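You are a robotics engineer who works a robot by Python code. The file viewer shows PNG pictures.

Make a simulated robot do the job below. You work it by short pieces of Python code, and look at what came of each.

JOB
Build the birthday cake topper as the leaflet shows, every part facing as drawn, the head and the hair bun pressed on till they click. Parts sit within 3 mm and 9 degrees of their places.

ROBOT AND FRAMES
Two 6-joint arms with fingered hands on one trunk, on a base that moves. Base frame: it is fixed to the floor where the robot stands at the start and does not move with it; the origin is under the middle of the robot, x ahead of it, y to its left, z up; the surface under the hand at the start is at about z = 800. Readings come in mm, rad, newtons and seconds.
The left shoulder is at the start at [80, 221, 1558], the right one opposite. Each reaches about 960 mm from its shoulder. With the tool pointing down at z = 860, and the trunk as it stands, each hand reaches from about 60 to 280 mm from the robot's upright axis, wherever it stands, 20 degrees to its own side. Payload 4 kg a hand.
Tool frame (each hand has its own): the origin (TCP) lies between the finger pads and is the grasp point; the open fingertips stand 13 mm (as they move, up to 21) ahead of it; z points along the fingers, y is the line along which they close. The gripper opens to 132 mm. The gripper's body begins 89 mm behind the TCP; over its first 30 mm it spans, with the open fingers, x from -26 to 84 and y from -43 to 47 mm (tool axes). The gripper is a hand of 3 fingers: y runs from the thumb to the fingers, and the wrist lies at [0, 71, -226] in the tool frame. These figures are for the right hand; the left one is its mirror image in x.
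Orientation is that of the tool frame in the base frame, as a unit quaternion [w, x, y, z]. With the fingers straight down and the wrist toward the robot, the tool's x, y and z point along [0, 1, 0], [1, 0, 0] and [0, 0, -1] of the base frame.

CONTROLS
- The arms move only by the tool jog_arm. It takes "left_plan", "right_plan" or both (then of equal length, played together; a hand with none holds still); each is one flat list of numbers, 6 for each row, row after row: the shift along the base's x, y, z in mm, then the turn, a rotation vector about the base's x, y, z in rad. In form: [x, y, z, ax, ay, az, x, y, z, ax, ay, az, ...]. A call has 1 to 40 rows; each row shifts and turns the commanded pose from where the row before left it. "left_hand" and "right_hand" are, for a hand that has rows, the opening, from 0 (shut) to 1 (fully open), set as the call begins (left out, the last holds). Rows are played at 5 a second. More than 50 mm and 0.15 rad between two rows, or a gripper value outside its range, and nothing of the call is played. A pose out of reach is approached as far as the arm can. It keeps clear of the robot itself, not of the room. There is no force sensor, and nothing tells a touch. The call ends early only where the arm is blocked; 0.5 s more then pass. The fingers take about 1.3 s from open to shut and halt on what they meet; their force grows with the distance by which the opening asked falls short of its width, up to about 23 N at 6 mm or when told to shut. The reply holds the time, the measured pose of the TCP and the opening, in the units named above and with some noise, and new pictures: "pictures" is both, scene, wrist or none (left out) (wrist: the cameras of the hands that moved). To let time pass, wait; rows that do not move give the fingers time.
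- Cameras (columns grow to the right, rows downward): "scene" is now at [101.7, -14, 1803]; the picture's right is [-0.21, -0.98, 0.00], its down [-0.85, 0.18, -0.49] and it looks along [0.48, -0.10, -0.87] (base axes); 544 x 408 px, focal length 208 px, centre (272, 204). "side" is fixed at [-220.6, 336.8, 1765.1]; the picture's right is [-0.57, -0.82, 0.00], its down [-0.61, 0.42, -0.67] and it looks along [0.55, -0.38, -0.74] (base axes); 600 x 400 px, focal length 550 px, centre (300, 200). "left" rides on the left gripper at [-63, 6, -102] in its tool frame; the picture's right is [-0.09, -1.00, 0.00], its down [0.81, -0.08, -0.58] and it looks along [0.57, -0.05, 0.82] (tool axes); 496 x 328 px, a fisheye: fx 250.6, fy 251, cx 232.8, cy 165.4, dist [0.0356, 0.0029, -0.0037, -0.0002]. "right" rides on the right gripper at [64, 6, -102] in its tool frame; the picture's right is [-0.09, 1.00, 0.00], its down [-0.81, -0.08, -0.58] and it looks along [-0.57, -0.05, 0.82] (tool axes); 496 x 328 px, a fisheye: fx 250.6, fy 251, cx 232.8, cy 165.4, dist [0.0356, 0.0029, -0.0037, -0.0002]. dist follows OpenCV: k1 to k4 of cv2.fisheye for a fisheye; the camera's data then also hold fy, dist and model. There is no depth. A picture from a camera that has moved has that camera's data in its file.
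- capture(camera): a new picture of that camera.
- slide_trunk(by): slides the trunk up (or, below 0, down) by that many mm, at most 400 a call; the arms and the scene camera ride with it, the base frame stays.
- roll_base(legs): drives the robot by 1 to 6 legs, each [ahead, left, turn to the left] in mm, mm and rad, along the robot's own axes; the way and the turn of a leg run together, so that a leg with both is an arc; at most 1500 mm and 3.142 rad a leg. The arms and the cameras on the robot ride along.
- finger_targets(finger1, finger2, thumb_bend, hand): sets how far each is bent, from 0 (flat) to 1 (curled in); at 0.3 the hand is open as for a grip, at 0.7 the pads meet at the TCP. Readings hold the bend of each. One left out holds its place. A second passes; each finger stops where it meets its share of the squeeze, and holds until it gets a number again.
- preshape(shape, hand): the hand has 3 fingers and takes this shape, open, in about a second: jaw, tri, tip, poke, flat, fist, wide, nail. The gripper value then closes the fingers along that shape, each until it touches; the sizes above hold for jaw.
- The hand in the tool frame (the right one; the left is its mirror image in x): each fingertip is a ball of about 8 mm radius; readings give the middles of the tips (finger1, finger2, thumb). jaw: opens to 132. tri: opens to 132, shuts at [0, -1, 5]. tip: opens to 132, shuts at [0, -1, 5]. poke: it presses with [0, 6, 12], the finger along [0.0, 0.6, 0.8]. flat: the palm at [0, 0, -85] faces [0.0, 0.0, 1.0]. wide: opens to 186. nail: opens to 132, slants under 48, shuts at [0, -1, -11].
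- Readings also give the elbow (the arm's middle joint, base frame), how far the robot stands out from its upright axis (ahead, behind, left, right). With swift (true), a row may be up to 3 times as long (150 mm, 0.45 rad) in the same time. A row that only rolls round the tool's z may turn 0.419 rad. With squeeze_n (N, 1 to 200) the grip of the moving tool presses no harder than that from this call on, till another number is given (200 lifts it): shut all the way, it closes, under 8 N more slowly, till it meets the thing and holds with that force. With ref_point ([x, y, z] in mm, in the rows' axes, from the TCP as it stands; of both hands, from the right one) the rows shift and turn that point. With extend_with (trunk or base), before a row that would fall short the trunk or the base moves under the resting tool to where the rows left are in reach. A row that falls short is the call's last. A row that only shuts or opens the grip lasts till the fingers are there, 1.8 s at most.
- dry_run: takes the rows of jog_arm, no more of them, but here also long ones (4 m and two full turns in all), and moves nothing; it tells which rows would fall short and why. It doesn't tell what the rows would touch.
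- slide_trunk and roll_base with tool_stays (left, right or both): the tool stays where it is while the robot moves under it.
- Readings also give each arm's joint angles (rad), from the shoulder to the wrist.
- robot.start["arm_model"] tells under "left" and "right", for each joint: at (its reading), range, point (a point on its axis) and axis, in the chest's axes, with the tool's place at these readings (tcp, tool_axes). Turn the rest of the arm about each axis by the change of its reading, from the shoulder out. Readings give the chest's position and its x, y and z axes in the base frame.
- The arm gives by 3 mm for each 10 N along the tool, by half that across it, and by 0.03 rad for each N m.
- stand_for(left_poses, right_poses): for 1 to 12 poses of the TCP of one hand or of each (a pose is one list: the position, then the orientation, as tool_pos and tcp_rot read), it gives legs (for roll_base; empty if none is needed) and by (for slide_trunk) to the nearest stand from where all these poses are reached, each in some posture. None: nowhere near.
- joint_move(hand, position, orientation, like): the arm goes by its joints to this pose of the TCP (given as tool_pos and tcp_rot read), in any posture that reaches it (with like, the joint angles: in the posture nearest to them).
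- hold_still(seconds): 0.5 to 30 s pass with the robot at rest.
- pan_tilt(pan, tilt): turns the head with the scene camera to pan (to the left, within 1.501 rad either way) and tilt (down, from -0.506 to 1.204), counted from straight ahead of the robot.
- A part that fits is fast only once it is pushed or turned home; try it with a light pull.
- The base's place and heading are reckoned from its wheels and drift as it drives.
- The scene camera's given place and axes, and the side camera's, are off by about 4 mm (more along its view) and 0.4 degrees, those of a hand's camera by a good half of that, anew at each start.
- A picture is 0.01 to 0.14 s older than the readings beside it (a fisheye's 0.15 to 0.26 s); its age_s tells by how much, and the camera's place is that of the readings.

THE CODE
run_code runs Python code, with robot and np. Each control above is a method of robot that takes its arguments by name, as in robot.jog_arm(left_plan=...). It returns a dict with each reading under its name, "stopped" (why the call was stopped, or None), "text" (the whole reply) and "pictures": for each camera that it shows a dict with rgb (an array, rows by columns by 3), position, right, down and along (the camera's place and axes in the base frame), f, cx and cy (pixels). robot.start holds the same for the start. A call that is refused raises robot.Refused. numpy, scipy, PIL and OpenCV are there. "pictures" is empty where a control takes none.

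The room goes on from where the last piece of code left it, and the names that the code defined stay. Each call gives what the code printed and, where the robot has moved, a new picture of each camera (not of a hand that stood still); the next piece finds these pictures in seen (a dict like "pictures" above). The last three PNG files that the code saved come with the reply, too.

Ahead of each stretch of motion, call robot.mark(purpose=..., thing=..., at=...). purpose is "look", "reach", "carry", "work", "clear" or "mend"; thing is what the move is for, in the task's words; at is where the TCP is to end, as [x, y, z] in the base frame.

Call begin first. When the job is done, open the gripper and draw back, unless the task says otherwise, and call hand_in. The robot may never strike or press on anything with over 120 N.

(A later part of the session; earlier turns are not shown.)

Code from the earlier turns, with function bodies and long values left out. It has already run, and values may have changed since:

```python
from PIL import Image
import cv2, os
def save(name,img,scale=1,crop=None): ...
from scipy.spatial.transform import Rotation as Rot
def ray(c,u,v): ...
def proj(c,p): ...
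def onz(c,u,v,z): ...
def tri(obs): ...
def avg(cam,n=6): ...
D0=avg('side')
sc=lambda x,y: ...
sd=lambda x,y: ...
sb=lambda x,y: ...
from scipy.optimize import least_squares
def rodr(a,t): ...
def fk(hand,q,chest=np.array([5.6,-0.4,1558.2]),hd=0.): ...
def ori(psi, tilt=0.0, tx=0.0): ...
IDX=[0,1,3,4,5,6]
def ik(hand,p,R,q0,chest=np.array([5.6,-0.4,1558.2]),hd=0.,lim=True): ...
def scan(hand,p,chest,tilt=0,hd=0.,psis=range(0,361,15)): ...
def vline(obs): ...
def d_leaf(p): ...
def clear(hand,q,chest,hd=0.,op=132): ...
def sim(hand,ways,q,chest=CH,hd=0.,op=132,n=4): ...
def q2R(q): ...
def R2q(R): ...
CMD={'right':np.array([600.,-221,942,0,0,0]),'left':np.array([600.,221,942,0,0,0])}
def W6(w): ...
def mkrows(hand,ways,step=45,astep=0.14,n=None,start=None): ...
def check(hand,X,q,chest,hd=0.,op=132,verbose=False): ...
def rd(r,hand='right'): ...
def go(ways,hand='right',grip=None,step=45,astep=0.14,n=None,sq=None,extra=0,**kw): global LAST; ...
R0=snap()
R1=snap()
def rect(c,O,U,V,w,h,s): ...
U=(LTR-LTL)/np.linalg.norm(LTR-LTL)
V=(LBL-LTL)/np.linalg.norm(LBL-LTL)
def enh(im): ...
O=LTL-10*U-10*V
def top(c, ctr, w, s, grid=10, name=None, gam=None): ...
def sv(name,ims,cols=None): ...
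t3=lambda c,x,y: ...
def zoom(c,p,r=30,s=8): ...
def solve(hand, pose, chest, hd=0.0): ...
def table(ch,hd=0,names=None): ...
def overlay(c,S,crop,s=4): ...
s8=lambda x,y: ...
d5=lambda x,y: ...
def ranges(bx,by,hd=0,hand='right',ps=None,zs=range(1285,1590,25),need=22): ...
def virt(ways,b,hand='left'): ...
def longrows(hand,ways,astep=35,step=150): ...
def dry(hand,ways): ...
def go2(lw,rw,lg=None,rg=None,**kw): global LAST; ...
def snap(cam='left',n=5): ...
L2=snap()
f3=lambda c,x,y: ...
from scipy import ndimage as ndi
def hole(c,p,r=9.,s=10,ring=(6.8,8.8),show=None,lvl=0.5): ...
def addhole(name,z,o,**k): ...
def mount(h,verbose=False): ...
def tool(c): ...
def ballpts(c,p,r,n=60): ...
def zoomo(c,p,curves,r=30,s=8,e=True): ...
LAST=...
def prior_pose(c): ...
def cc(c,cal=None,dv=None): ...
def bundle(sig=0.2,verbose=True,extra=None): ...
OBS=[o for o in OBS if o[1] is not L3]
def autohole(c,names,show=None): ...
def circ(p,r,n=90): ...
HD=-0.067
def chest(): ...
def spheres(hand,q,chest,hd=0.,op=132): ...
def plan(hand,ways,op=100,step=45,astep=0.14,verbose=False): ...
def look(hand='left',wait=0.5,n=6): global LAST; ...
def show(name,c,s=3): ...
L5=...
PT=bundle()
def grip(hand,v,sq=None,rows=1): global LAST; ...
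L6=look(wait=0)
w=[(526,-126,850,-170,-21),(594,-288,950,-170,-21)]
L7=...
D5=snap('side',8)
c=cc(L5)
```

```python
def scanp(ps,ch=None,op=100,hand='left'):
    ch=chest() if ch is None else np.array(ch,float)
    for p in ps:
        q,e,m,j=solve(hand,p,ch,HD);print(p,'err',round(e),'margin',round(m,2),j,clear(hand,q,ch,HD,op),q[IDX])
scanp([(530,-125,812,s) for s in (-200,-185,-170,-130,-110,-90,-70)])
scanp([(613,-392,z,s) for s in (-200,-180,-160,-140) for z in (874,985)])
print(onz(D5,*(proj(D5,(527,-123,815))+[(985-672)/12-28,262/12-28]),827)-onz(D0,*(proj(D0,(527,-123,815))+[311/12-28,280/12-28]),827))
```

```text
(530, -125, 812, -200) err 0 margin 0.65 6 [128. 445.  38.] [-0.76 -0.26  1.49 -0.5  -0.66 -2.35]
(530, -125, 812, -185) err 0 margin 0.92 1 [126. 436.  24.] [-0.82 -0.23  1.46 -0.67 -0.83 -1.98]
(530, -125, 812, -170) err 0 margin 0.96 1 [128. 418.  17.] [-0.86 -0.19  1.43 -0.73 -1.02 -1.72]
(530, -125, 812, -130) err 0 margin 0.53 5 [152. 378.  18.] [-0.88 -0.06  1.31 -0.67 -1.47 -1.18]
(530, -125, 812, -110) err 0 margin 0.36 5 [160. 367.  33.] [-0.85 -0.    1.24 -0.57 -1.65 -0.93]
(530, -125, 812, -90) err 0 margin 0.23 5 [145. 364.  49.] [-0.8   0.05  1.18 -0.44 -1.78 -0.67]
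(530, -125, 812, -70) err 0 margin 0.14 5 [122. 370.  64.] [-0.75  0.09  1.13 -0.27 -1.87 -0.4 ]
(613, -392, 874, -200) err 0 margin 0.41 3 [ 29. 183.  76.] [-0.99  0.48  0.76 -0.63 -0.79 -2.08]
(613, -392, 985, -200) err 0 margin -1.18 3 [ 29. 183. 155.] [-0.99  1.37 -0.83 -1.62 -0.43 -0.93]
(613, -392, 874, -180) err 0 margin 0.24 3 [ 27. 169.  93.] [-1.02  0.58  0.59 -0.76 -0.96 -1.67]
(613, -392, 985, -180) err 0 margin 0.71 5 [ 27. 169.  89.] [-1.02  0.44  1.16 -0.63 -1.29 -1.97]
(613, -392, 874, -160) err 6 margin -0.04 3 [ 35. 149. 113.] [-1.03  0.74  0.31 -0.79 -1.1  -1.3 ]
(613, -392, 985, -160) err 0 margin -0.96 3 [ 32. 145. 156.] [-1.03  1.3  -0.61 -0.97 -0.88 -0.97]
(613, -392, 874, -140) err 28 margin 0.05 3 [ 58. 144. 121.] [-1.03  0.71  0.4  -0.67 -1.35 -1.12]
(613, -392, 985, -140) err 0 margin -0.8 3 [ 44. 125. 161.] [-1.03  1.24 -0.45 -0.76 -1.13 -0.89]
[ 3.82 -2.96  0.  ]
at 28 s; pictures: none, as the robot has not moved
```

```python
ZT=798.8
w=[(548,-170,915,-190,-6),(529,-128,860,-200,0),(528.2,-127.5,811.5,-200,0)]
if plan('left',w):
    robot.mark(purpose='mend',thing='purple skirt',at=[528,-128,812])
    go(w,'left',grip=0.83,step=32)
    L8=look();show('a.png',L8)
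    c=cc(L8);sh=[];print(hole(c,[528.4,-128.3,826.8],r=11,ring=(8,10.5),show=sh))
```

```text
6 rows; clear [ 57. 304.  35.] err 0.0 q [-0.77 -0.25  1.48 -0.51 -0.66 -2.33] | every row is in reach
t 30.5 stop None pos [526.2, -129.6, 812.9] dpos [-2.  -2.1  1.4] drot [ 0.28  0.2  -0.46] open 109.4 chest [202.1, -130.5, 1558.9] q [-0.78 -0.26  1.5  -0.51 -0.68 -2.33]
look [ 526.5  -128.6   812.83] d [-1.7  -1.1   1.33] drot [ 0.29  0.28 -0.4 ] open 109.3 tips [[-11.8, 62.3, 5.2], [12.0, 63.4, 5.0], [-0.3, -63.6, 3.8]] chest z 1558.9
(array([241.13, 167.96]), array([ 530.83, -128.25,  826.8 ]), np.float64(111.65), np.float64(12.804825067442225))
at 31 s; pictures: scene, left, side, a.png
```

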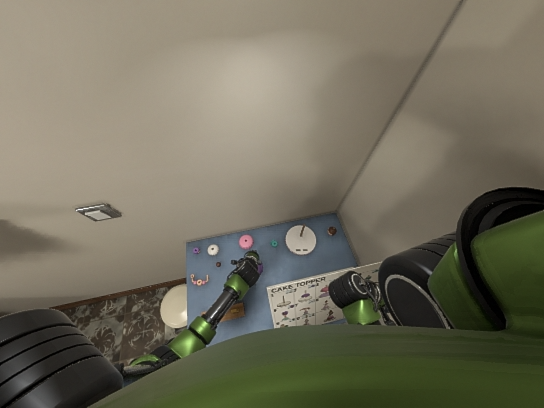

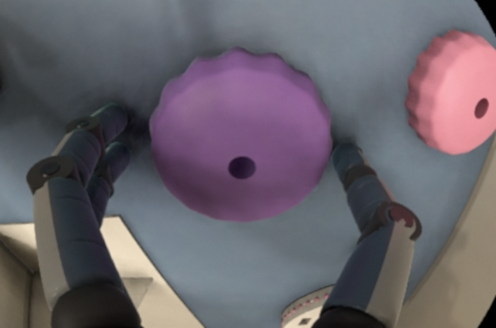

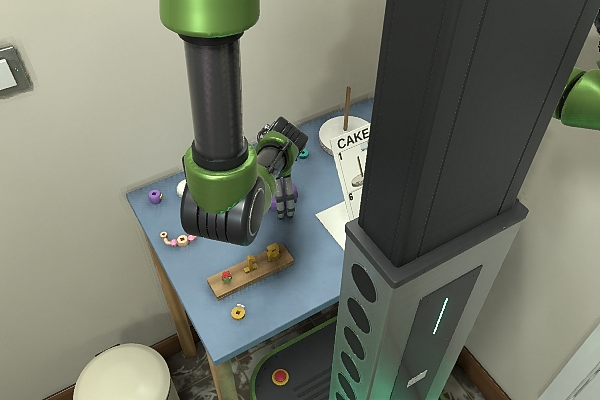

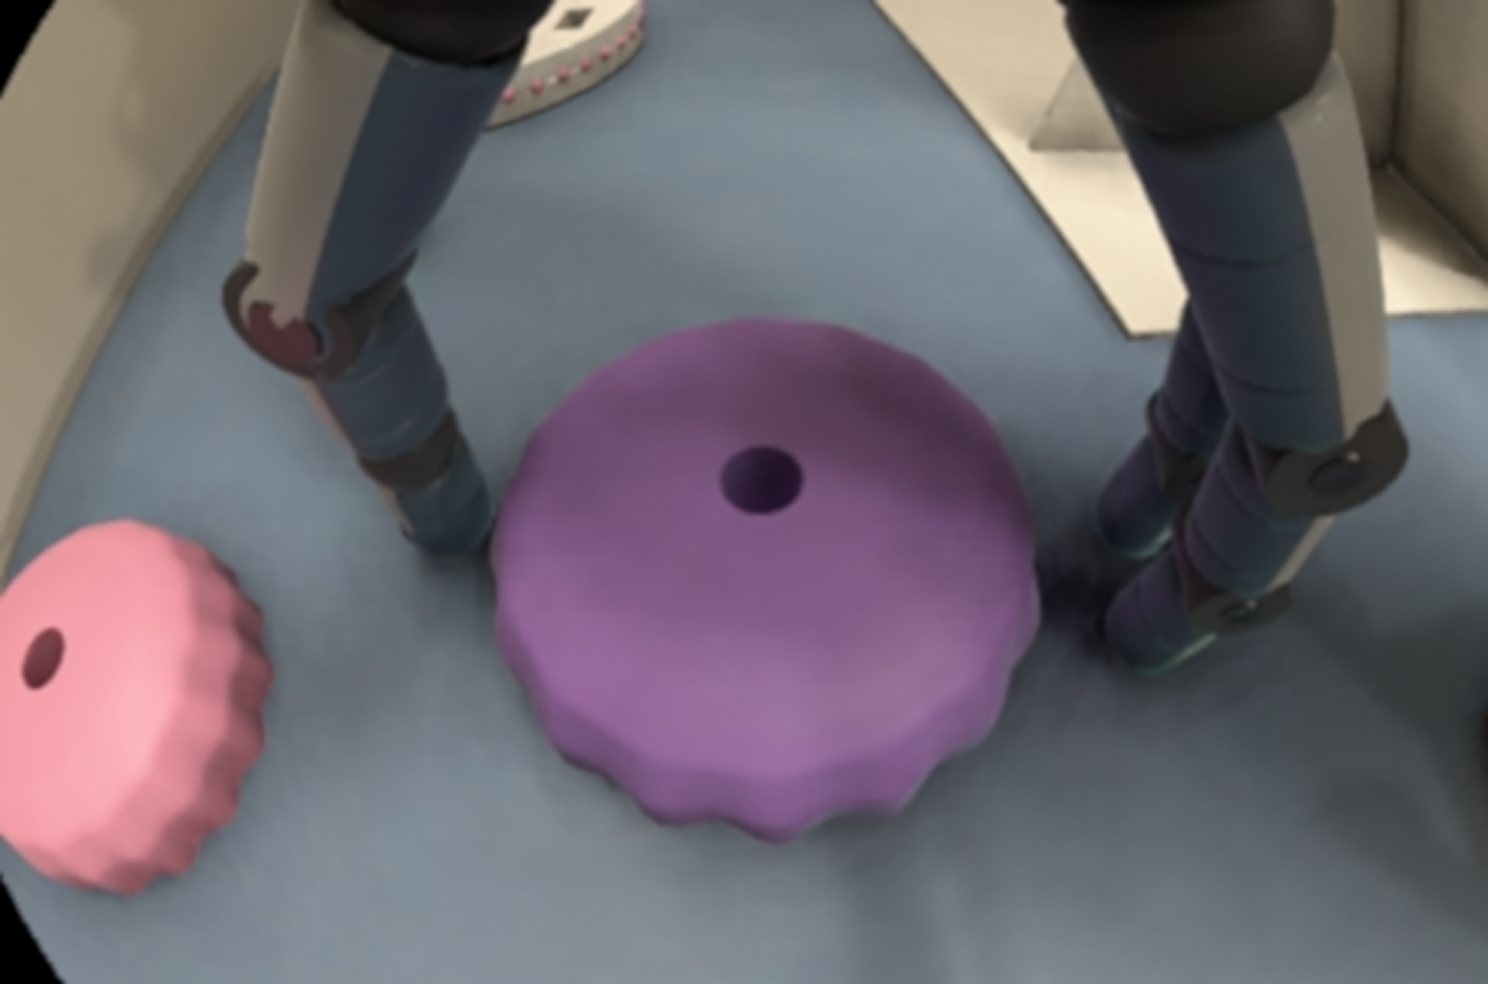

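```python
def slot(c,name,show=None):
    c2=cc(c);p=PT[name].copy();r=16;s=8
    for it in range(2):
        im=top(c2,p,2*r,s,0);g=im.astype(float).max(2);n=g.shape[0];yy,xx=np.mgrid[:n,:n]
        dx=(r*s-yy)/s;dy=(r*s-xx)/s;a=np.radians(164);f=dx*np.cos(a)+dy*np.sin(a);l=-dx*np.sin(a)+dy*np.cos(a)
        out=np.median(g[(abs(f)>7)&(abs(f)<9)&(abs(l)<12)]);inn=np.percentile(g[(abs(f)<3)&(abs(l)<9)],70)
        m=(g<(out+inn)/2)&(abs(f)<8.5)&(abs(l)<15);lab,k=ndi.label(m);m=lab==np.argmax(np.bincount(lab.ravel())[1:])+1
        p=p+[dx[m].mean(),dy[m].mean(),0]
    if show is not None:
        im=im.copy();cv2.drawContours(im,cv2.findContours(m.astype(np.uint8),0,1)[0],-1,(255,0,0),1);show.append(im)
    return proj(c2,p),np.sqrt(12)*f[m].std(),np.sqrt(12)*l[m].std()
OBS=[o for o in OBS if not o[0].startswith('slot') or o[1] is L5];sh=[]
for c in (R0,R1,L7):
    for n in ('slot1','slot2'):
        h=slot(c,n,sh);OBS.append((n,c,*h[0]));print(n,h[1:])
h=slot(L8,'slot1',sh);OBS.append(('slot1',L8,*h[0]))
autohole(L8,['pink'],sh)
PT=bundle()
c=cc(L8);h=hole(c,[530.8,-128.3,PT['purple'][2]],r=11,ring=(8,10.5));print(h,c['tcp'])
sv('a.png',sh,4)
```

```text
slot1 (np.float64(10.735580231700686), np.float64(23.055983467432576))
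slot2 (np.float64(10.725172734855574), np.float64(22.49181779417136))
slot1 (np.float64(10.698651745691114), np.float64(22.638095892122553))
slot2 (np.float64(10.658837626684056), np.float64(22.58704118096144))
slot1 (np.float64(10.795354247662214), np.float64(23.025236084953097))
slot2 (np.float64(10.614083981910143), np.float64(22.403619748825474))
{'left': array([ 0.26, -1.08, -2.82, -0.15,  0.12, -0.07]), 'right': array([ 0.31,  0.86, -0.62, -0.14,  0.  ,  0.01]), 'odo': array([-0.71,  0.26, -0.01])} sd [0.65 0.95 1.12 0.1  0.1  0.09 0.77 0.99 1.2  0.15 0.13 0.1  0.89 0.94 0.11]
left [-0.23 -0.2   0.14 -0.   -0.02 -0.06]
right [-0.   -0.27  0.11 -0.02  0.   -0.01]
left [-0.12 -0.39  0.02 -0.02  0.01  0.02]
right [ 0.12 -0.01  0.05  0.01 -0.01 -0.01]
left [ 0.09 -0.81 -0.05 -0.02 -0.   -0.03]
left [ 0.15  0.36 -0.39  0.02 -0.01  0.03]
left [-0.2   0.24 -0.07  0.01  0.01 -0.01]
left [-0.03  0.13 -0.09 -0.01  0.01  0.01]
arms [535.53 121.69 809.61] sd [0.94 0.84 1.46] res [0.04 0.02 0.04]
bodice [683.88 117.73 822.76] sd [0.98 0.89 1.55] res [0.12 0.07 0.08 0.05]
bun [590.36  26.2  808.22] sd [0.86 0.79 1.45] res [0.12 0.08 0.3 ]
crown [309.16 113.68 807.08] sd [1.16 1.14 1.64] res [0.02 0.03 0.02]
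hand [571.47 149.95 809.62] sd [0.94 0.87 1.54] res [0.01 0.06 0.09]
pink [ 663.24 -124.59  824.94] sd [0.83 0.78 1.44] res [0.06 0.2  0.09 0.01 0.02]
purple [ 524.67 -125.75  826.72] sd [0.7  0.77 1.37] res [0.05 0.08 0.06 0.05 0.03]
slot1 [ 548.27 -356.94  818.58] sd [0.78 1.03 1.5 ] res [0.03 0.01 0.03 0.04 0.03]
slot2 [ 538.99 -389.54  818.96] sd [0.81 1.11 1.53] res [0.09 0.02 0.01 0.05]
teal [ 613.76 -257.44  808.86] sd [0.77 0.87 1.48] res [0.02 0.07 0.02 0.05 0.01 0.02]
white [668.81  39.51 820.97] sd [0.9  0.81 1.5 ] res [0.07 0.1  0.03 0.09]
(array([241.13, 167.96]), array([ 530.79, -128.  ,  826.72]), np.float64(111.35), np.float64(14.971235204295377)) [ 526.47 -128.49  812.76]
at 31 s; pictures: a.png
```

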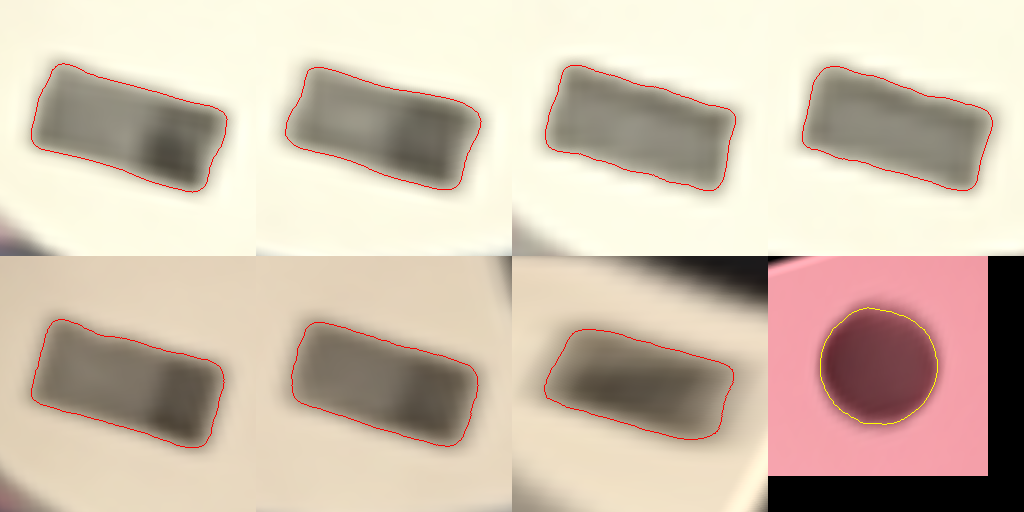

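```python
def rel(hand,d,n=1,**k):
    return go([CMD[hand]+W6(d)],hand,n=n,**k)
rel('left',(4,0.5,-0.9))
grip('left',0,20,rows=2)
L9=look(wait=0)
o0=LAST['left_opening']
robot.mark(purpose='carry',thing='purple skirt',at=[613,-392,875])
rel('left',(0,0,18),n=3)
L10=look(wait=0.5)
sv('a.png',[cv2.resize(c['rgb'][::-1,::-1],None,fx=2,fy=2,interpolation=cv2.INTER_CUBIC) for c in (L9,L10)],1)
```

```text
t 31.7 stop None pos [529.9, -127.0, 813.4] dpos [-2.3  0.   2.8] drot [ 0.28  0.2  -0.36] open 109.4 chest [202.4, -130.3, 1557.3] q [-0.77 -0.26  1.5  -0.5  -0.67 -2.35]
t 32.8 stop None pos [530.4, -127.1, 813.9] dpos [-1.8 -0.1  3.3] drot [ 0.31  0.36 -0.46] open 87.1 chest [202.5, -130.2, 1557.3] q [-0.77 -0.26  1.5  -0.5  -0.67 -2.35]
[[-11.3, 53.3, 4.9], [11.6, 52.3, 5.0], [-0.1, -52.7, 4.3]] [0.43, 0.43, 0.44]
look [ 530.42 -127.32  813.36] d [-1.78 -0.32  2.76] drot [ 0.27  0.38 -0.39] open 87.1 tips [[-11.3, 53.3, 4.9], [11.6, 52.3, 5.0], [-0.1, -52.7, 4.3]] chest z 1557.3
t 34.0 stop None pos [532.7, -128.5, 829.0] dpos [ 0.5 -1.5  0.4] drot [ 0.12  0.23 -0.36] open 74.2 chest [202.5, -130.5, 1558.9] q [-0.77 -0.27  1.56 -0.48 -0.71 -2.38]
look [ 532.87 -128.54  828.51] d [ 0.67 -1.54 -0.09] drot [ 0.15  0.24 -0.33] open 74.2 tips [[-11.5, 45.8, 5.2], [11.5, 45.9, 4.7], [-0.2, -46.7, 4.6]] chest z 1559.0
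at 35 s; pictures: scene, left, side, a.png
```

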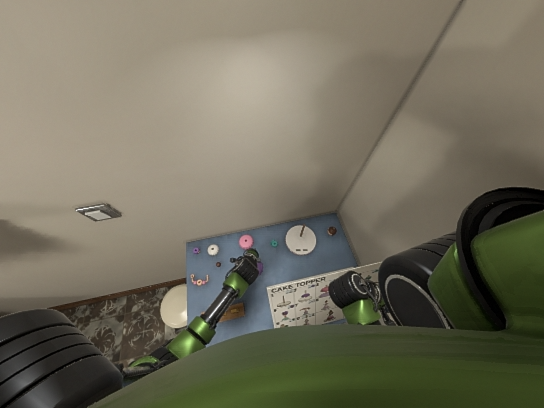

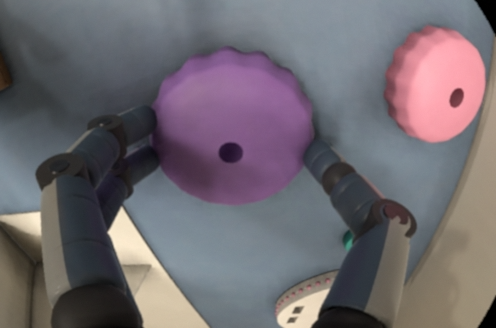

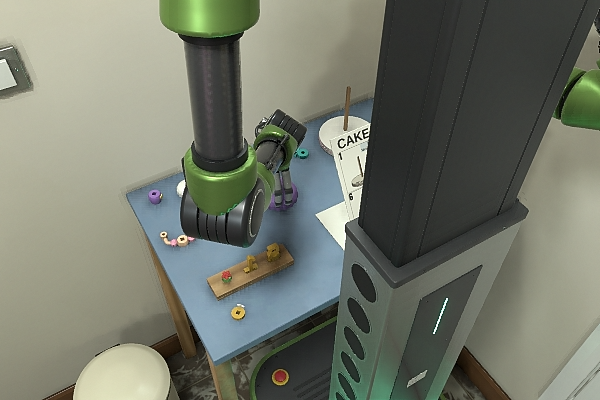

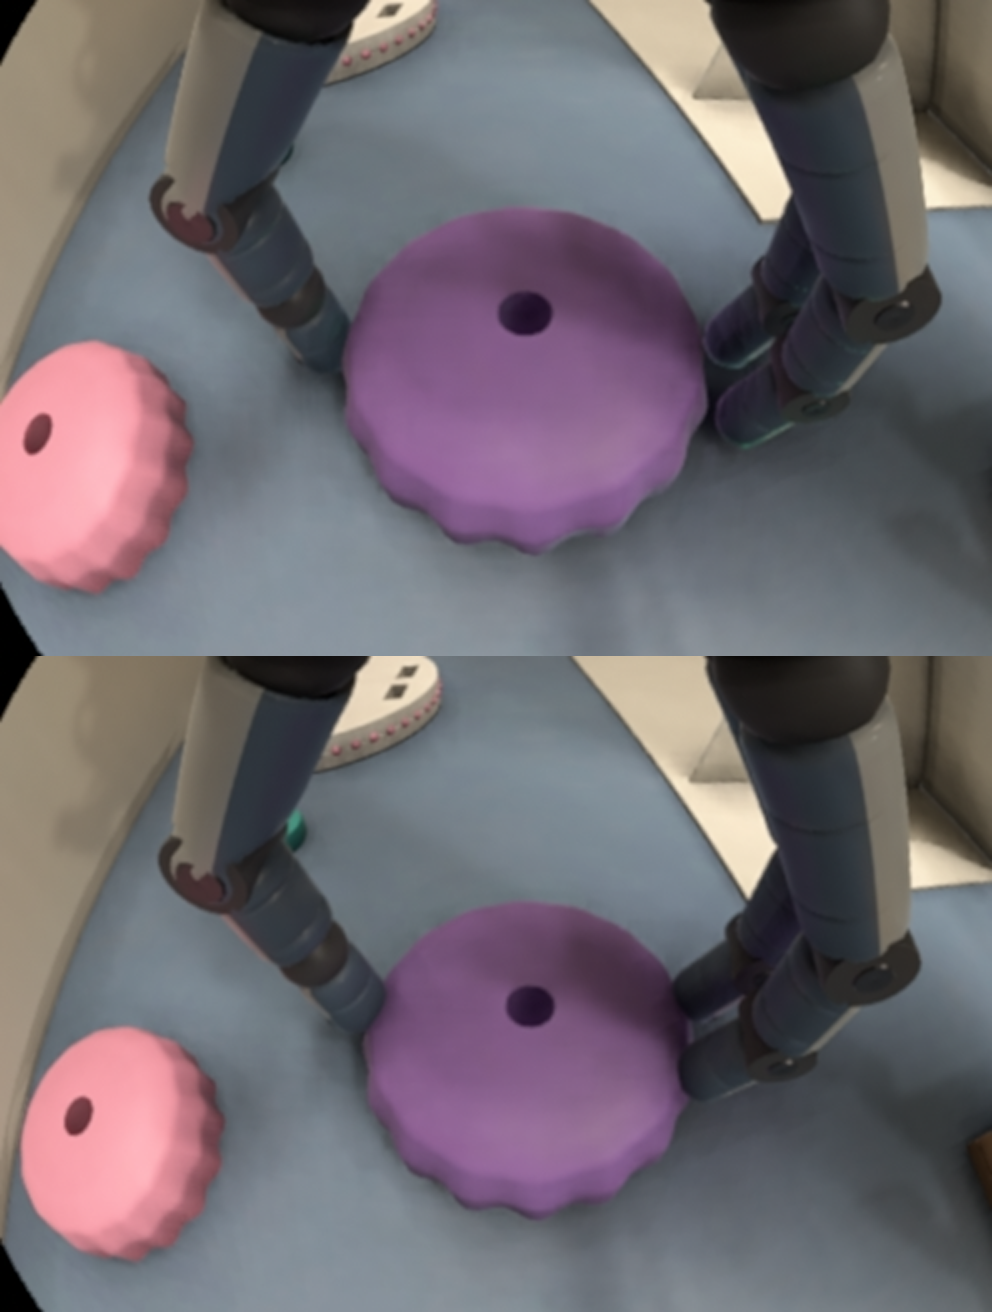

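```python
def fixpose(c,obs,sig=0.15):
    # fit this view's pose (within its noise) to known points: obs = [(xyz,(u,v)),...]
    P_=np.array([o[0] for o in obs]);uv=np.array([o[1] for o in obs])
    f=lambda d:np.r_[((proj(cc(c,None,d),P_)-uv)/sig).ravel(),d/[.8,.8,.6,.08,.08,.08]]
    s=least_squares(f,np.zeros(6));c['dv']=s.x;print('fix',s.x,'res',np.round(s.fun[:-6]*sig,2));return cc(c)
for c in (L9,L10):
    d=fixpose(c,[(PT['pink'],hole(cc(c),PT['pink'],r=11,ring=(8,10.5))[0]),(PT['slot1'],slot(c,'slot1')[0])])
    print(d['tcp'],hole(d,[530.8,-128.,826.7],r=11,ring=(8,10.5)))
print(LAST['text'])
c=cc(L9)
cur=[(proj(c,ballpts(c,c['tcp']+c['Rt']@t,8)),(0,255,0)) for t in L9['read']['left_fingertips']]
sv('a.png',[zoomo(c,c['tcp']+c['Rt']@[0,y,5],cur,r=50,s=7)[::-1,::-1] for y in (-50,50)])
```

```text
fix [ 0.17 -0.53 -0.75  0.03  0.01  0.03] res [-0.03  0.01  0.04 -0.03]
[ 530.6  -127.81  812.58] (array([232.47, 171.47]), array([ 530.8 , -128.09,  826.7 ]), np.float64(112.85), np.float64(-31.220347826204474))
fix [-0.67 -0.21 -0.32  0.05  0.   -0.05] res [ 0.01  0.02 -0.04 -0.04]
[ 532.14 -128.65  828.14] (array([229.92, 152.93]), array([ 530.97, -128.7 ,  826.7 ]), np.float64(113.32000000000001), np.float64(-12.279910019979853))
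clock: 34.5
left_tool_pos: [532.6, -128.5, 829.0]
left_tcp_rot: [-0.001, -0.571, 0.821, 0.002]
left_opening: 74.2
left_shape: jaw
left_bend: [0.47, 0.47, 0.48]
left_fingertips: [[-11.5, 45.8, 5.2], [11.5, 45.9, 4.7], [-0.2, -46.7, 4.6]]
left_joint angles: [-0.771, -0.274, 0.0, 1.56, -0.476, -0.71, -2.384]
left_elbow: [253.0, 131.6, 1186.3]
right_tool_pos: [220.6, -471.4, 1061.5]
right_tcp_rot: [-0.221, -0.03, 0.969, -0.103]
right_opening: 65.7
right_shape: jaw
right_bend: [0.5, 0.5, 0.5]
right_fingertips: [[12.2, 41.6, 5.3], [-12.3, 40.5, 4.6], [0.3, -41.8, 4.7]]
right_joint angles: [-0.129, -0.995, 0.0, 2.456, -0.925, -1.813, -1.819]
right_elbow: [-25.8, -373.9, 1320.0]
trunk travel left (down, up): [-811.0, 29.0]
robot x, y, heading: [202.4, -133.7, -0.067]
stands out: [404.0, 290.0, 343.0, 400.0]
chest position: [202.3, -130.5, 1559.0]
chest axes: [[0.9975, -0.0703, 0.0], [0.0703, 0.9975, 0.0003], [-0.0001, -0.0003, 1.0]]
head pan, tilt: [-0.211, 1.056]
at 35 s; pictures: a.png
```

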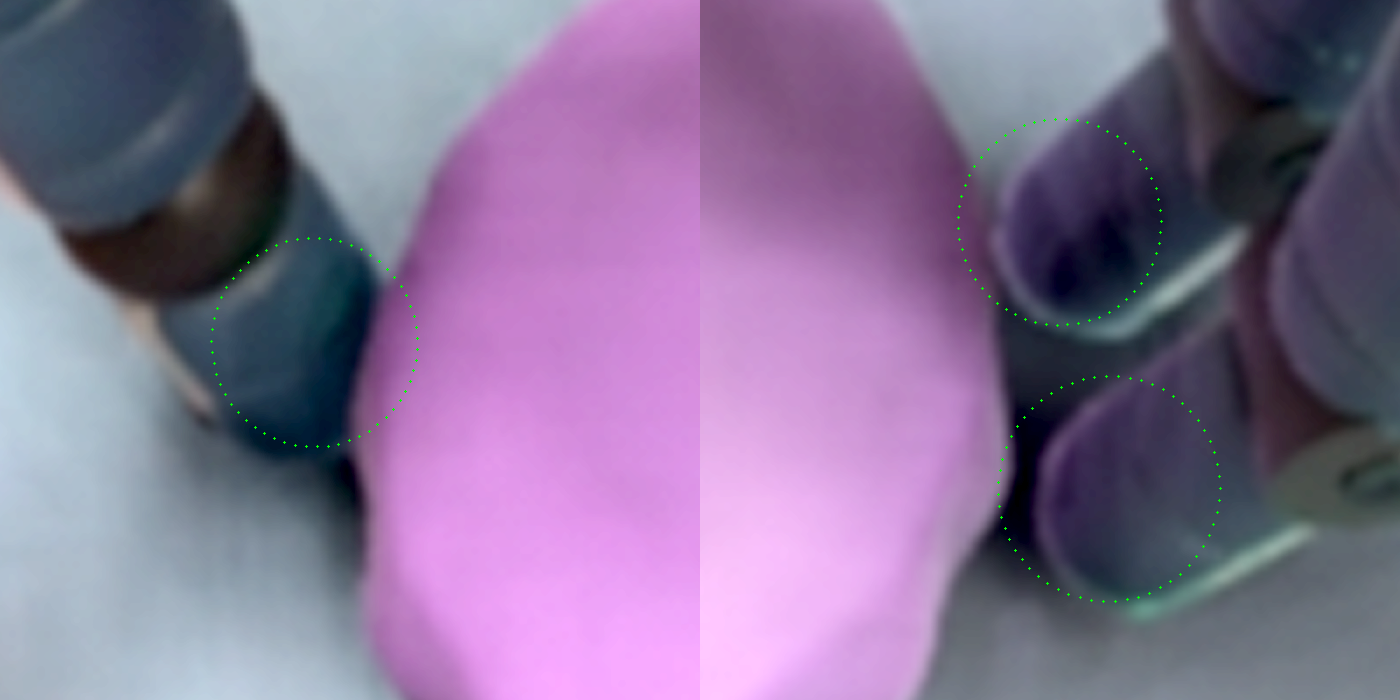

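```python
def close(hand,sq,v=0,t=1.0):
    global LAST
    grip(hand,v,sq,rows=1)
    for i in range(4):
        o=LAST[hand+'_opening'];LAST=robot.hold_still(seconds=t if i==0 else 0.5)
        print('  ',LAST['clock'],LAST[hand+'_opening'],LAST[hand+'_fingertips'],LAST[hand+'_tool_pos'])
        if abs(LAST[hand+'_opening']-o)<0.35: break
robot.mark(purpose='mend',thing='purple skirt',at=[531,-128,814])
x=CMD['left'].copy()
go([x+W6((0,0,-0.5)),(531.3,-127.2,812.4,-200,0)],'left',grip=0.78,n=5)
close('left',20)
L9=look(wait=0);show('a.png',L9)
```

```text
t 36.0 stop None pos [530.3, -127.7, 814.4] dpos [-1.  -0.5  2. ] drot [ 0.12  0.23 -0.36] open 102.3 chest [202.2, -130.5, 1559.0] q [-0.77 -0.26  1.5  -0.5  -0.67 -2.35]
t 37.4 stop None pos [530.4, -128.0, 814.2] dpos [-0.9 -0.8  1.8] drot [ 0.15  0.38 -0.36] open 81.9 chest [202.4, -130.6, 1559.0] q [-0.77 -0.26  1.5  -0.5  -0.67 -2.35]
[[-11.6, 52.7, 4.7], [13.0, 52.1, 4.5], [0.2, -49.2, 3.6]] [0.44, 0.43, 0.48]
   38.4 81.9 [[-11.6, 52.7, 4.7], [13.0, 52.1, 4.5], [0.2, -49.2, 3.6]] [530.3, -128.0, 814.2]
look [ 530.9  -128.26  813.61] d [-0.4  -1.06  1.21] drot [ 0.18  0.38 -0.33] open 81.9 tips [[-11.6, 52.7, 4.7], [13.0, 52.1, 4.5], [0.2, -49.2, 3.6]] chest z 1559.0
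at 38 s; pictures: scene, left, side, a.png
```

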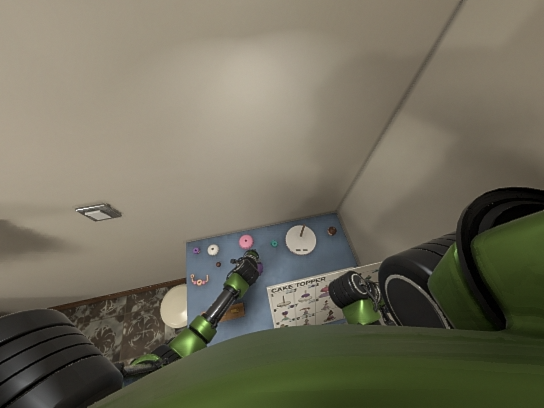

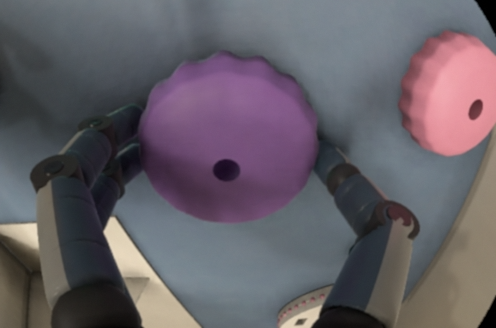

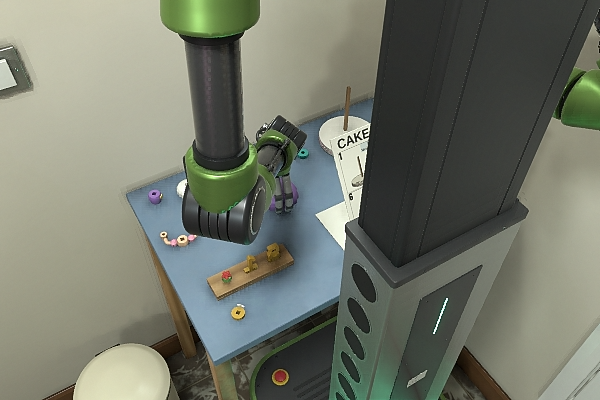

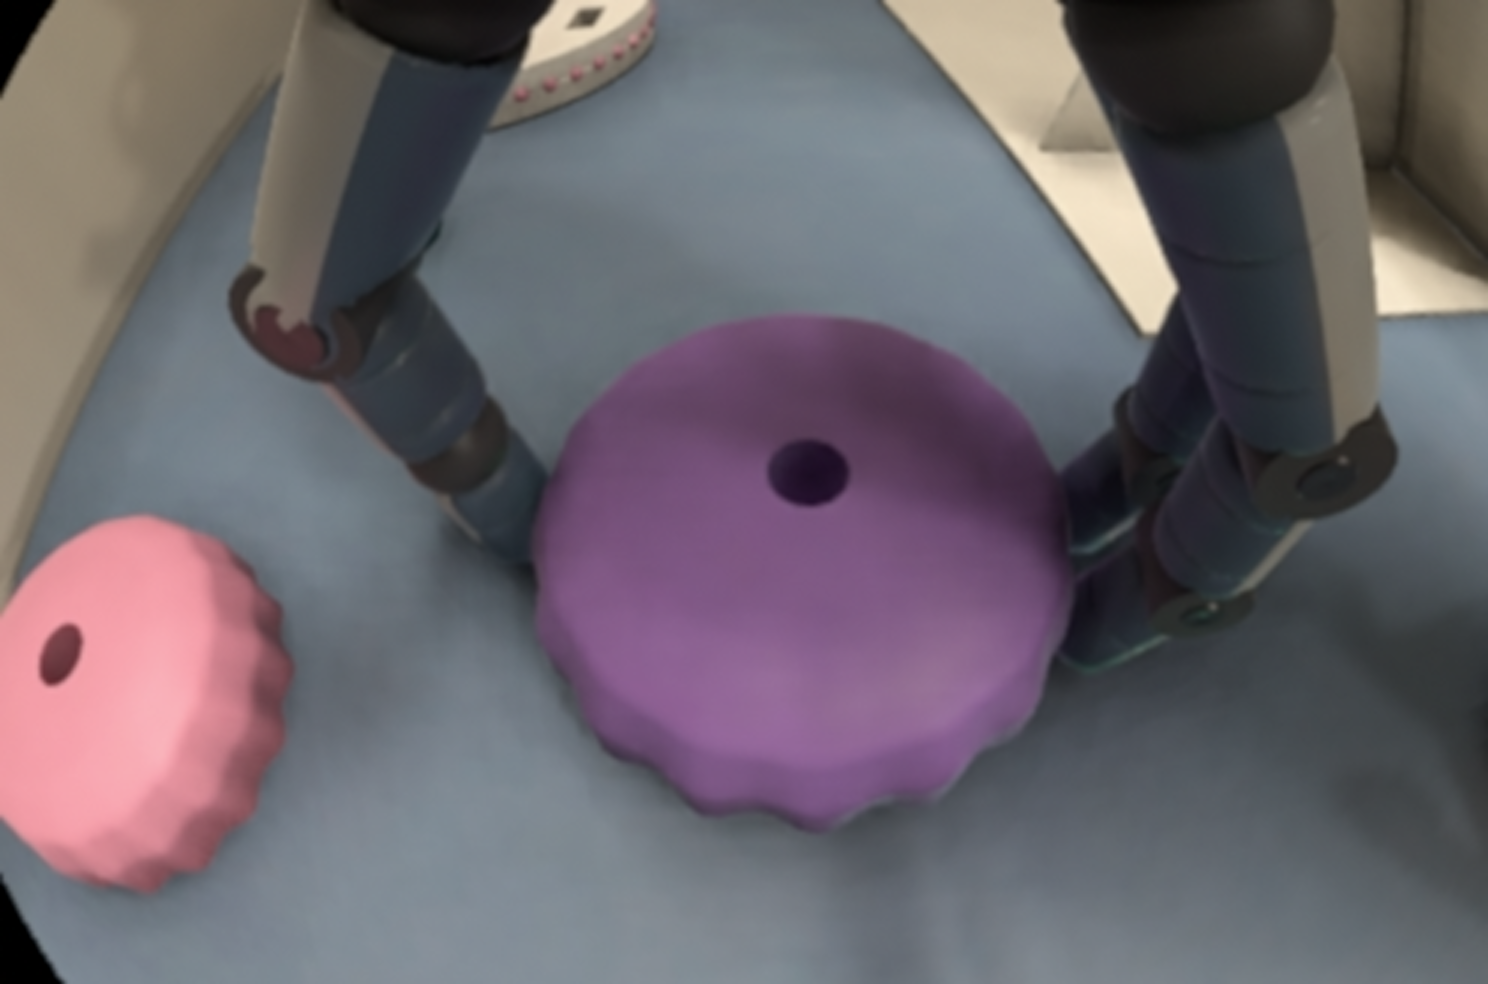

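```python
def rows_(hand,ds,**k):
    global LAST
    ds=np.array([W6(d) for d in ds]);assert not ds[:,3:].any()
    LAST=robot.jog_arm(**{hand+'_plan':ds.ravel().tolist()},**k);CMD[hand]=CMD[hand]+ds.sum(0);rd(LAST,hand)
    if LAST['stopped']: print(LAST['text'][:400])
robot.mark(purpose='carry',thing='purple skirt',at=[613,-392,875])
rows_('left',[(0,0,2),(0,0,3),(0,0,4)])
L10=look(wait=0.5)
print(hole(cc(L9),[528,-128.,826.7],r=11,ring=(8,10.5))[0],hole(cc(L10),[528,-128.,833],r=11,ring=(8,10.5))[0])
show('a.png',L10)
```

```text
t 39.6 stop None pos [530.2, -127.2, 822.6] dpos [-1.1  0.   1.2] drot [ 0.19  0.13 -0.36] open 81.9 chest [202.4, -130.5, 1559.0] q [-0.77 -0.27  1.54 -0.49 -0.7  -2.37]
look [ 530.69 -127.29  822.  ] d [-0.61 -0.09  0.6 ] drot [ 0.15  0.2  -0.36] open 81.9 tips [[-11.6, 52.7, 4.7], [13.0, 52.1, 4.5], [0.2, -49.2, 3.6]] chest z 1559.0
[225.66 170.54] [225.64 170.55]
at 40 s; pictures: scene, left, side, a.png
```

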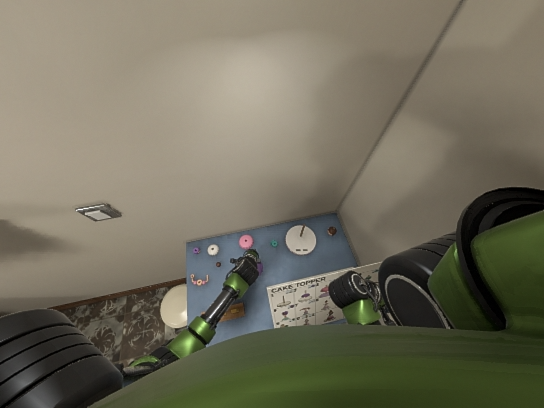

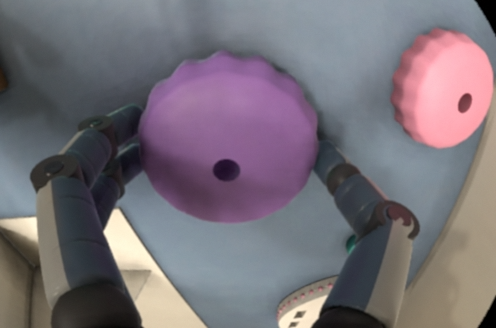

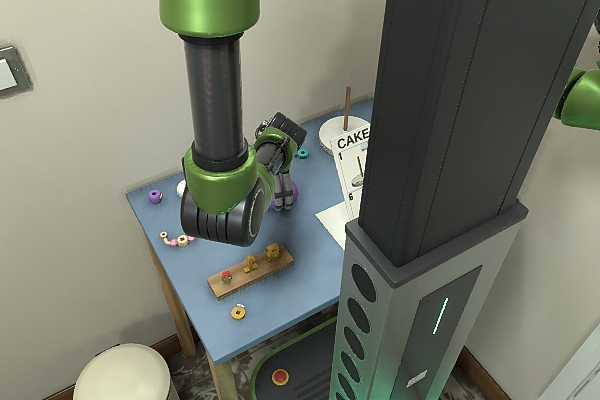

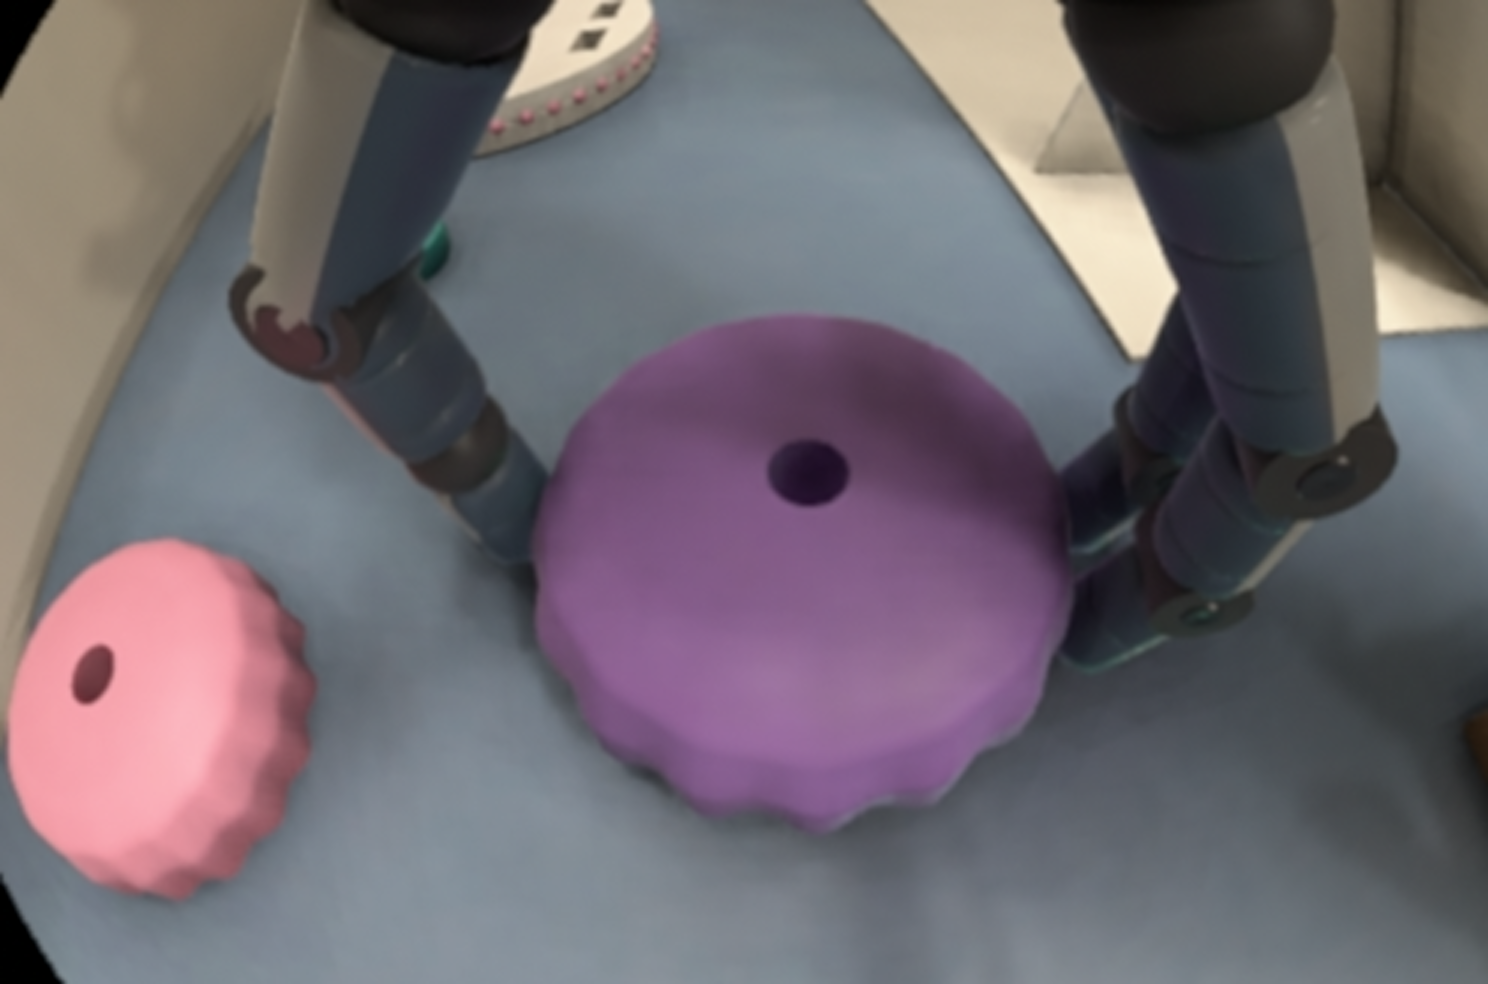

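```python
def samp(c,uv):
    if 'f32' not in c.get('raw',c): c.get('raw',c)['f32']=[ndi.spline_filter(c['rgb'][...,k].astype(float),3) for k in range(3)]
    F=c.get('raw',c)['f32']
    return np.stack([ndi.map_coordinates(F[k],[uv[...,1],uv[...,0]],order=3,prefilter=False,mode='nearest') for k in range(3)],-1)
def findedge(c,uv,nrm,srch=2.5,w=None,sign=0):
    # strongest colour step along each normal; returns offset (px) and strength
    t=np.arange(-srch-1,srch+1.01,0.125);tg=np.stack([-nrm[:,1],nrm[:,0]],1)
    S=np.mean([samp(c,uv[:,None]+k*tg[:,None]+t[None,:,None]*nrm[:,None]) for k in (-.7,0,.7)],0)
    G=ndi.gaussian_filter1d(S,4,axis=1,order=1)*8
    g=np.linalg.norm(G,axis=2) if w is None else (np.abs(G@w) if sign==0 else np.maximum(sign*(G@w),0))
    g=g*(np.abs(t)<=srch);i=g.argmax(1).clip(1,len(t)-2);k=np.arange(len(i))
    a,b,d=g[k,i-1],g[k,i],g[k,i+1];den=a-2*b+d;off=np.where(den<-1e-9,0.5*(a-d)/np.where(den<-1e-9,den,-1),0)
    return t[i]+off*0.125,np.where(np.abs(t[i])<srch-0.15,b,0)
def rodobs(c,xy,zs,half=4.3,srch=2.5):
    # points on the rod's centre line in the picture, and the apparent width (mm)
    P_=np.array([[*xy,z] for z in zs]);d=P_-c['position'];lat=np.cross(d,[0,0,1]);lat/=np.linalg.norm(lat,axis=1)[:,None];E=[];ok=np.ones(len(zs),bool)
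    for s in (-1,1):
        uv=proj(c,P_+s*half*lat);tg=proj(c,P_+s*half*lat+[0,0,1])-uv;tg/=np.linalg.norm(tg,axis=1)[:,None];n=np.stack([-tg[:,1],tg[:,0]],1)
        dl=((proj(c,P_+(s*half+1)*lat)-uv)*n).sum(1);o,g=findedge(c,uv,n,srch);E.append(s*half+o/dl);ok&=g>3
    mid=(E[0]+E[1])/2;return np.array(zs)[ok],mid[ok],(E[1]-E[0])[ok],lat[0,:2]
ROD=np.array([613.,-393.])
for it in range(2):
    A=[];b=[]
    for nm,c,zs in [('R0',R0,np.arange(826,948,4.)),('R1',R1,np.arange(826,948,4.)),('L5',L5,np.arange(824,900,4.)),('L7',L7,np.arange(900,948,3.)),('L2',L2,np.arange(826,870,4.))]:
        z,m,w,lat=rodobs(cc(c),ROD,zs);k=np.polyfit(z-885,m,1)
        if it: print(nm,len(z),'mid',np.median(m).round(2),'slope/100',(k[0]*100).round(2),'w',np.median(w).round(2),lat)
        A.append(lat);b.append(np.median(m))
    ROD=ROD+np.linalg.lstsq(np.array(A),np.array(b),rcond=None)[0]
print(ROD)
s1,s2=PT['slot1'],PT['slot2'];m=(s1+s2)/2;print('front',np.degrees(np.arctan2(*(m[:2]-ROD)[::-1])),np.degrees(np.arctan2(*(s1-s2)[:2][::-1]))+90,np.linalg.norm(m[:2]-ROD))
FR=164.
def box(p,a,yaw,z0,z1,n=12):
    Rz=rodr([0,0,1],np.radians(yaw));cs=[Rz@[i*a,j*a,0]+[p[0],p[1],0] for i,j in [(1,1),(1,-1),(-1,-1),(-1,1)]];o=[]
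    for k in range(4):
        for t in np.linspace(0,1,n): o+=[cs[k]*(1-t)+cs[(k+1)%4]*t+[0,0,z1],cs[k]+[0,0,z0+(z1-z0)*t]]
    return np.array(o)
sv('a.png',[zoomo(cc(c),[*ROD,952],[(proj(cc(c),box(ROD,3.5,FR,940,956)),(255,0,0))],r=14,s=18)[::-1,::-1] for c in (L7,R0,R1)])
```

```text
R0 31 mid 0.19 slope/100 -0.11 w 10.01 [-1.   -0.03]
R1 31 mid 0.12 slope/100 0.04 w 9.33 [-0.49 -0.87]
L5 19 mid -0.06 slope/100 0.39 w 10.82 [-0.96 -0.29]
L7 15 mid -0.05 slope/100 0.2 w 10.34 [-0.98 -0.2 ]
L2 10 mid -0.14 slope/100 0.8 w 10.66 [-0.85 -0.53]
[ 613.33 -393.54]
front 163.76190282720418 164.10488932712764 72.59408547886783
at 40 s; pictures: a.png
```

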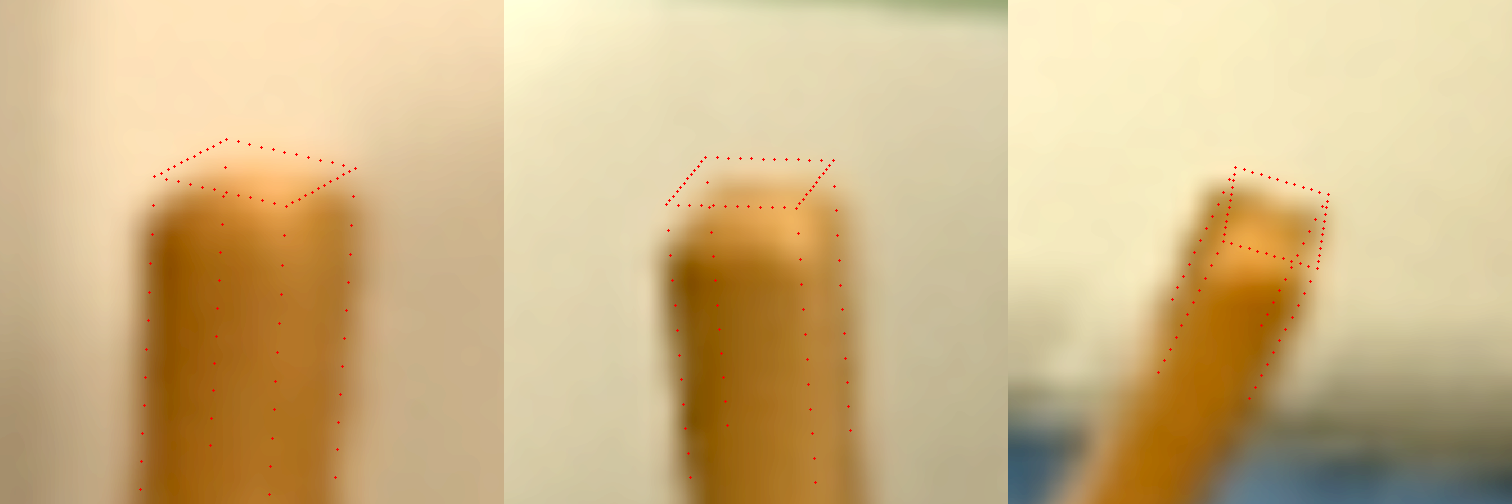

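```python
ZR=954.3
def trace(c,ctr,r,z,angs,srch=3,w=None):
    # follow an edge that lies near a level circle; returns 3D points on that level
    a=np.radians(angs);e=np.stack([np.cos(a),np.sin(a),0*a],1);P_=np.array([*ctr[:2],z])+r*e
    uv=proj(c,P_);n=proj(c,P_+e*0.5)-uv;n/=np.linalg.norm(n,axis=1)[:,None]
    o,g=findedge(c,uv,n,srch,w);uv=uv+o[:,None]*n
    Q=np.array([onz(c,*x,z) for x in uv]);Qs=ndi.gaussian_filter1d(Q,1,axis=0,mode='nearest');T=np.gradient(Qs,axis=0);T/=np.linalg.norm(T,axis=1)[:,None]
    k=g>1.5;return Q[k],T[k]
def track(c,Q,T,ctr,x0,sg,srch=(4,2.5,1.5,1.2),w=None,draw=None):
    # pose x=(shift, turn in deg about ctr) of the edge model in this picture
    x=np.array(x0,float);x0=x.copy()
    def tf(x,P_): return (P_-ctr)@Rot.from_rotvec(np.radians(x[3:])).as_matrix().T+ctr+x[:3]
    for s in srch:
        uv=proj(c,tf(x,Q));tg=proj(c,tf(x,Q+0.3*T))-uv;tg/=np.linalg.norm(tg,axis=1)[:,None];n=np.stack([-tg[:,1],tg[:,0]],1)
        o,g=findedge(c,uv,n,s,w);k=g>1.5;tgt=uv+o[:,None]*n
        f=lambda x:np.r_[(((proj(c,tf(x,Q))-tgt)*n).sum(1))[k]/0.4,(x-x0)/sg]
        r=least_squares(f,x,loss='cauchy',f_scale=1.);x=r.x
    sd=np.sqrt(np.diag(np.linalg.inv(r.jac.T@r.jac)));print('track',x,'sd',sd,'n',k.sum(),'/',len(k),'mad px',round(np.median(np.abs(r.fun[:-6]))*0.4,3))
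    if draw is not None: draw.append(zoomo(c,ctr+x[:3],[(proj(c,tf(x,Q)),(255,255,0)),(tgt[k],(255,0,0))],r=draw[0],s=380/draw[0])[::-1,::-1])
    return x
c8=cc(L8);pc=hole(c8,[530.8,-128,826.7],r=11,ring=(8,10.5))[1];wp=np.array([1,-1.2,0.2])
parts=[trace(c8,pc,45.5,798.7,np.arange(70-48,70+48,1.5),5,wp),trace(c8,pc,41,820,np.arange(250-75,250+75,2.),4,wp),trace(c8,pc,6,826.7,np.arange(0,360,12.),2)]
Q=np.vstack([p[0] for p in parts]);T=np.vstack([p[1] for p in parts]);ctr=np.r_[pc[:2],798.7]
c9=fixpose(L9,[(PT['pink'],hole(cc(L9),PT['pink'],r=11,ring=(8,10.5))[0]),(PT['slot1'],slot(L9,'slot1')[0])])
h9=hole(c9,[528,-128,826.7],r=11,ring=(8,10.5))[1];print(h9,c9['tcp'])
dr=[105];track(c8,Q,T,ctr,np.zeros(6),[2,2,2,3,3,5],draw=dr)
x=track(c9,Q,T,ctr,np.r_[h9-pc,0,0,0],[2,2,2,3,3,5],draw=dr)
sv('a.png',dr[1:])
```

```text
fix [ 0.01 -0.06 -0.21  0.07 -0.03 -0.04] res [ 0.03  0.02 -0.04 -0.07]
[ 528.17 -127.7   826.7 ] [ 530.92 -128.19  813.31]
track [ 0.18  0.45  0.3   0.47 -0.26 -0.41] sd [0.04 0.06 0.07 0.1  0.11 0.22] n 148 / 169 mad px 0.114
track [-2.38  0.95  0.41  0.48 -0.32 -1.28] sd [0.05 0.07 0.08 0.12 0.12 0.23] n 147 / 169 mad px 0.189
at 40 s; pictures: a.png
```

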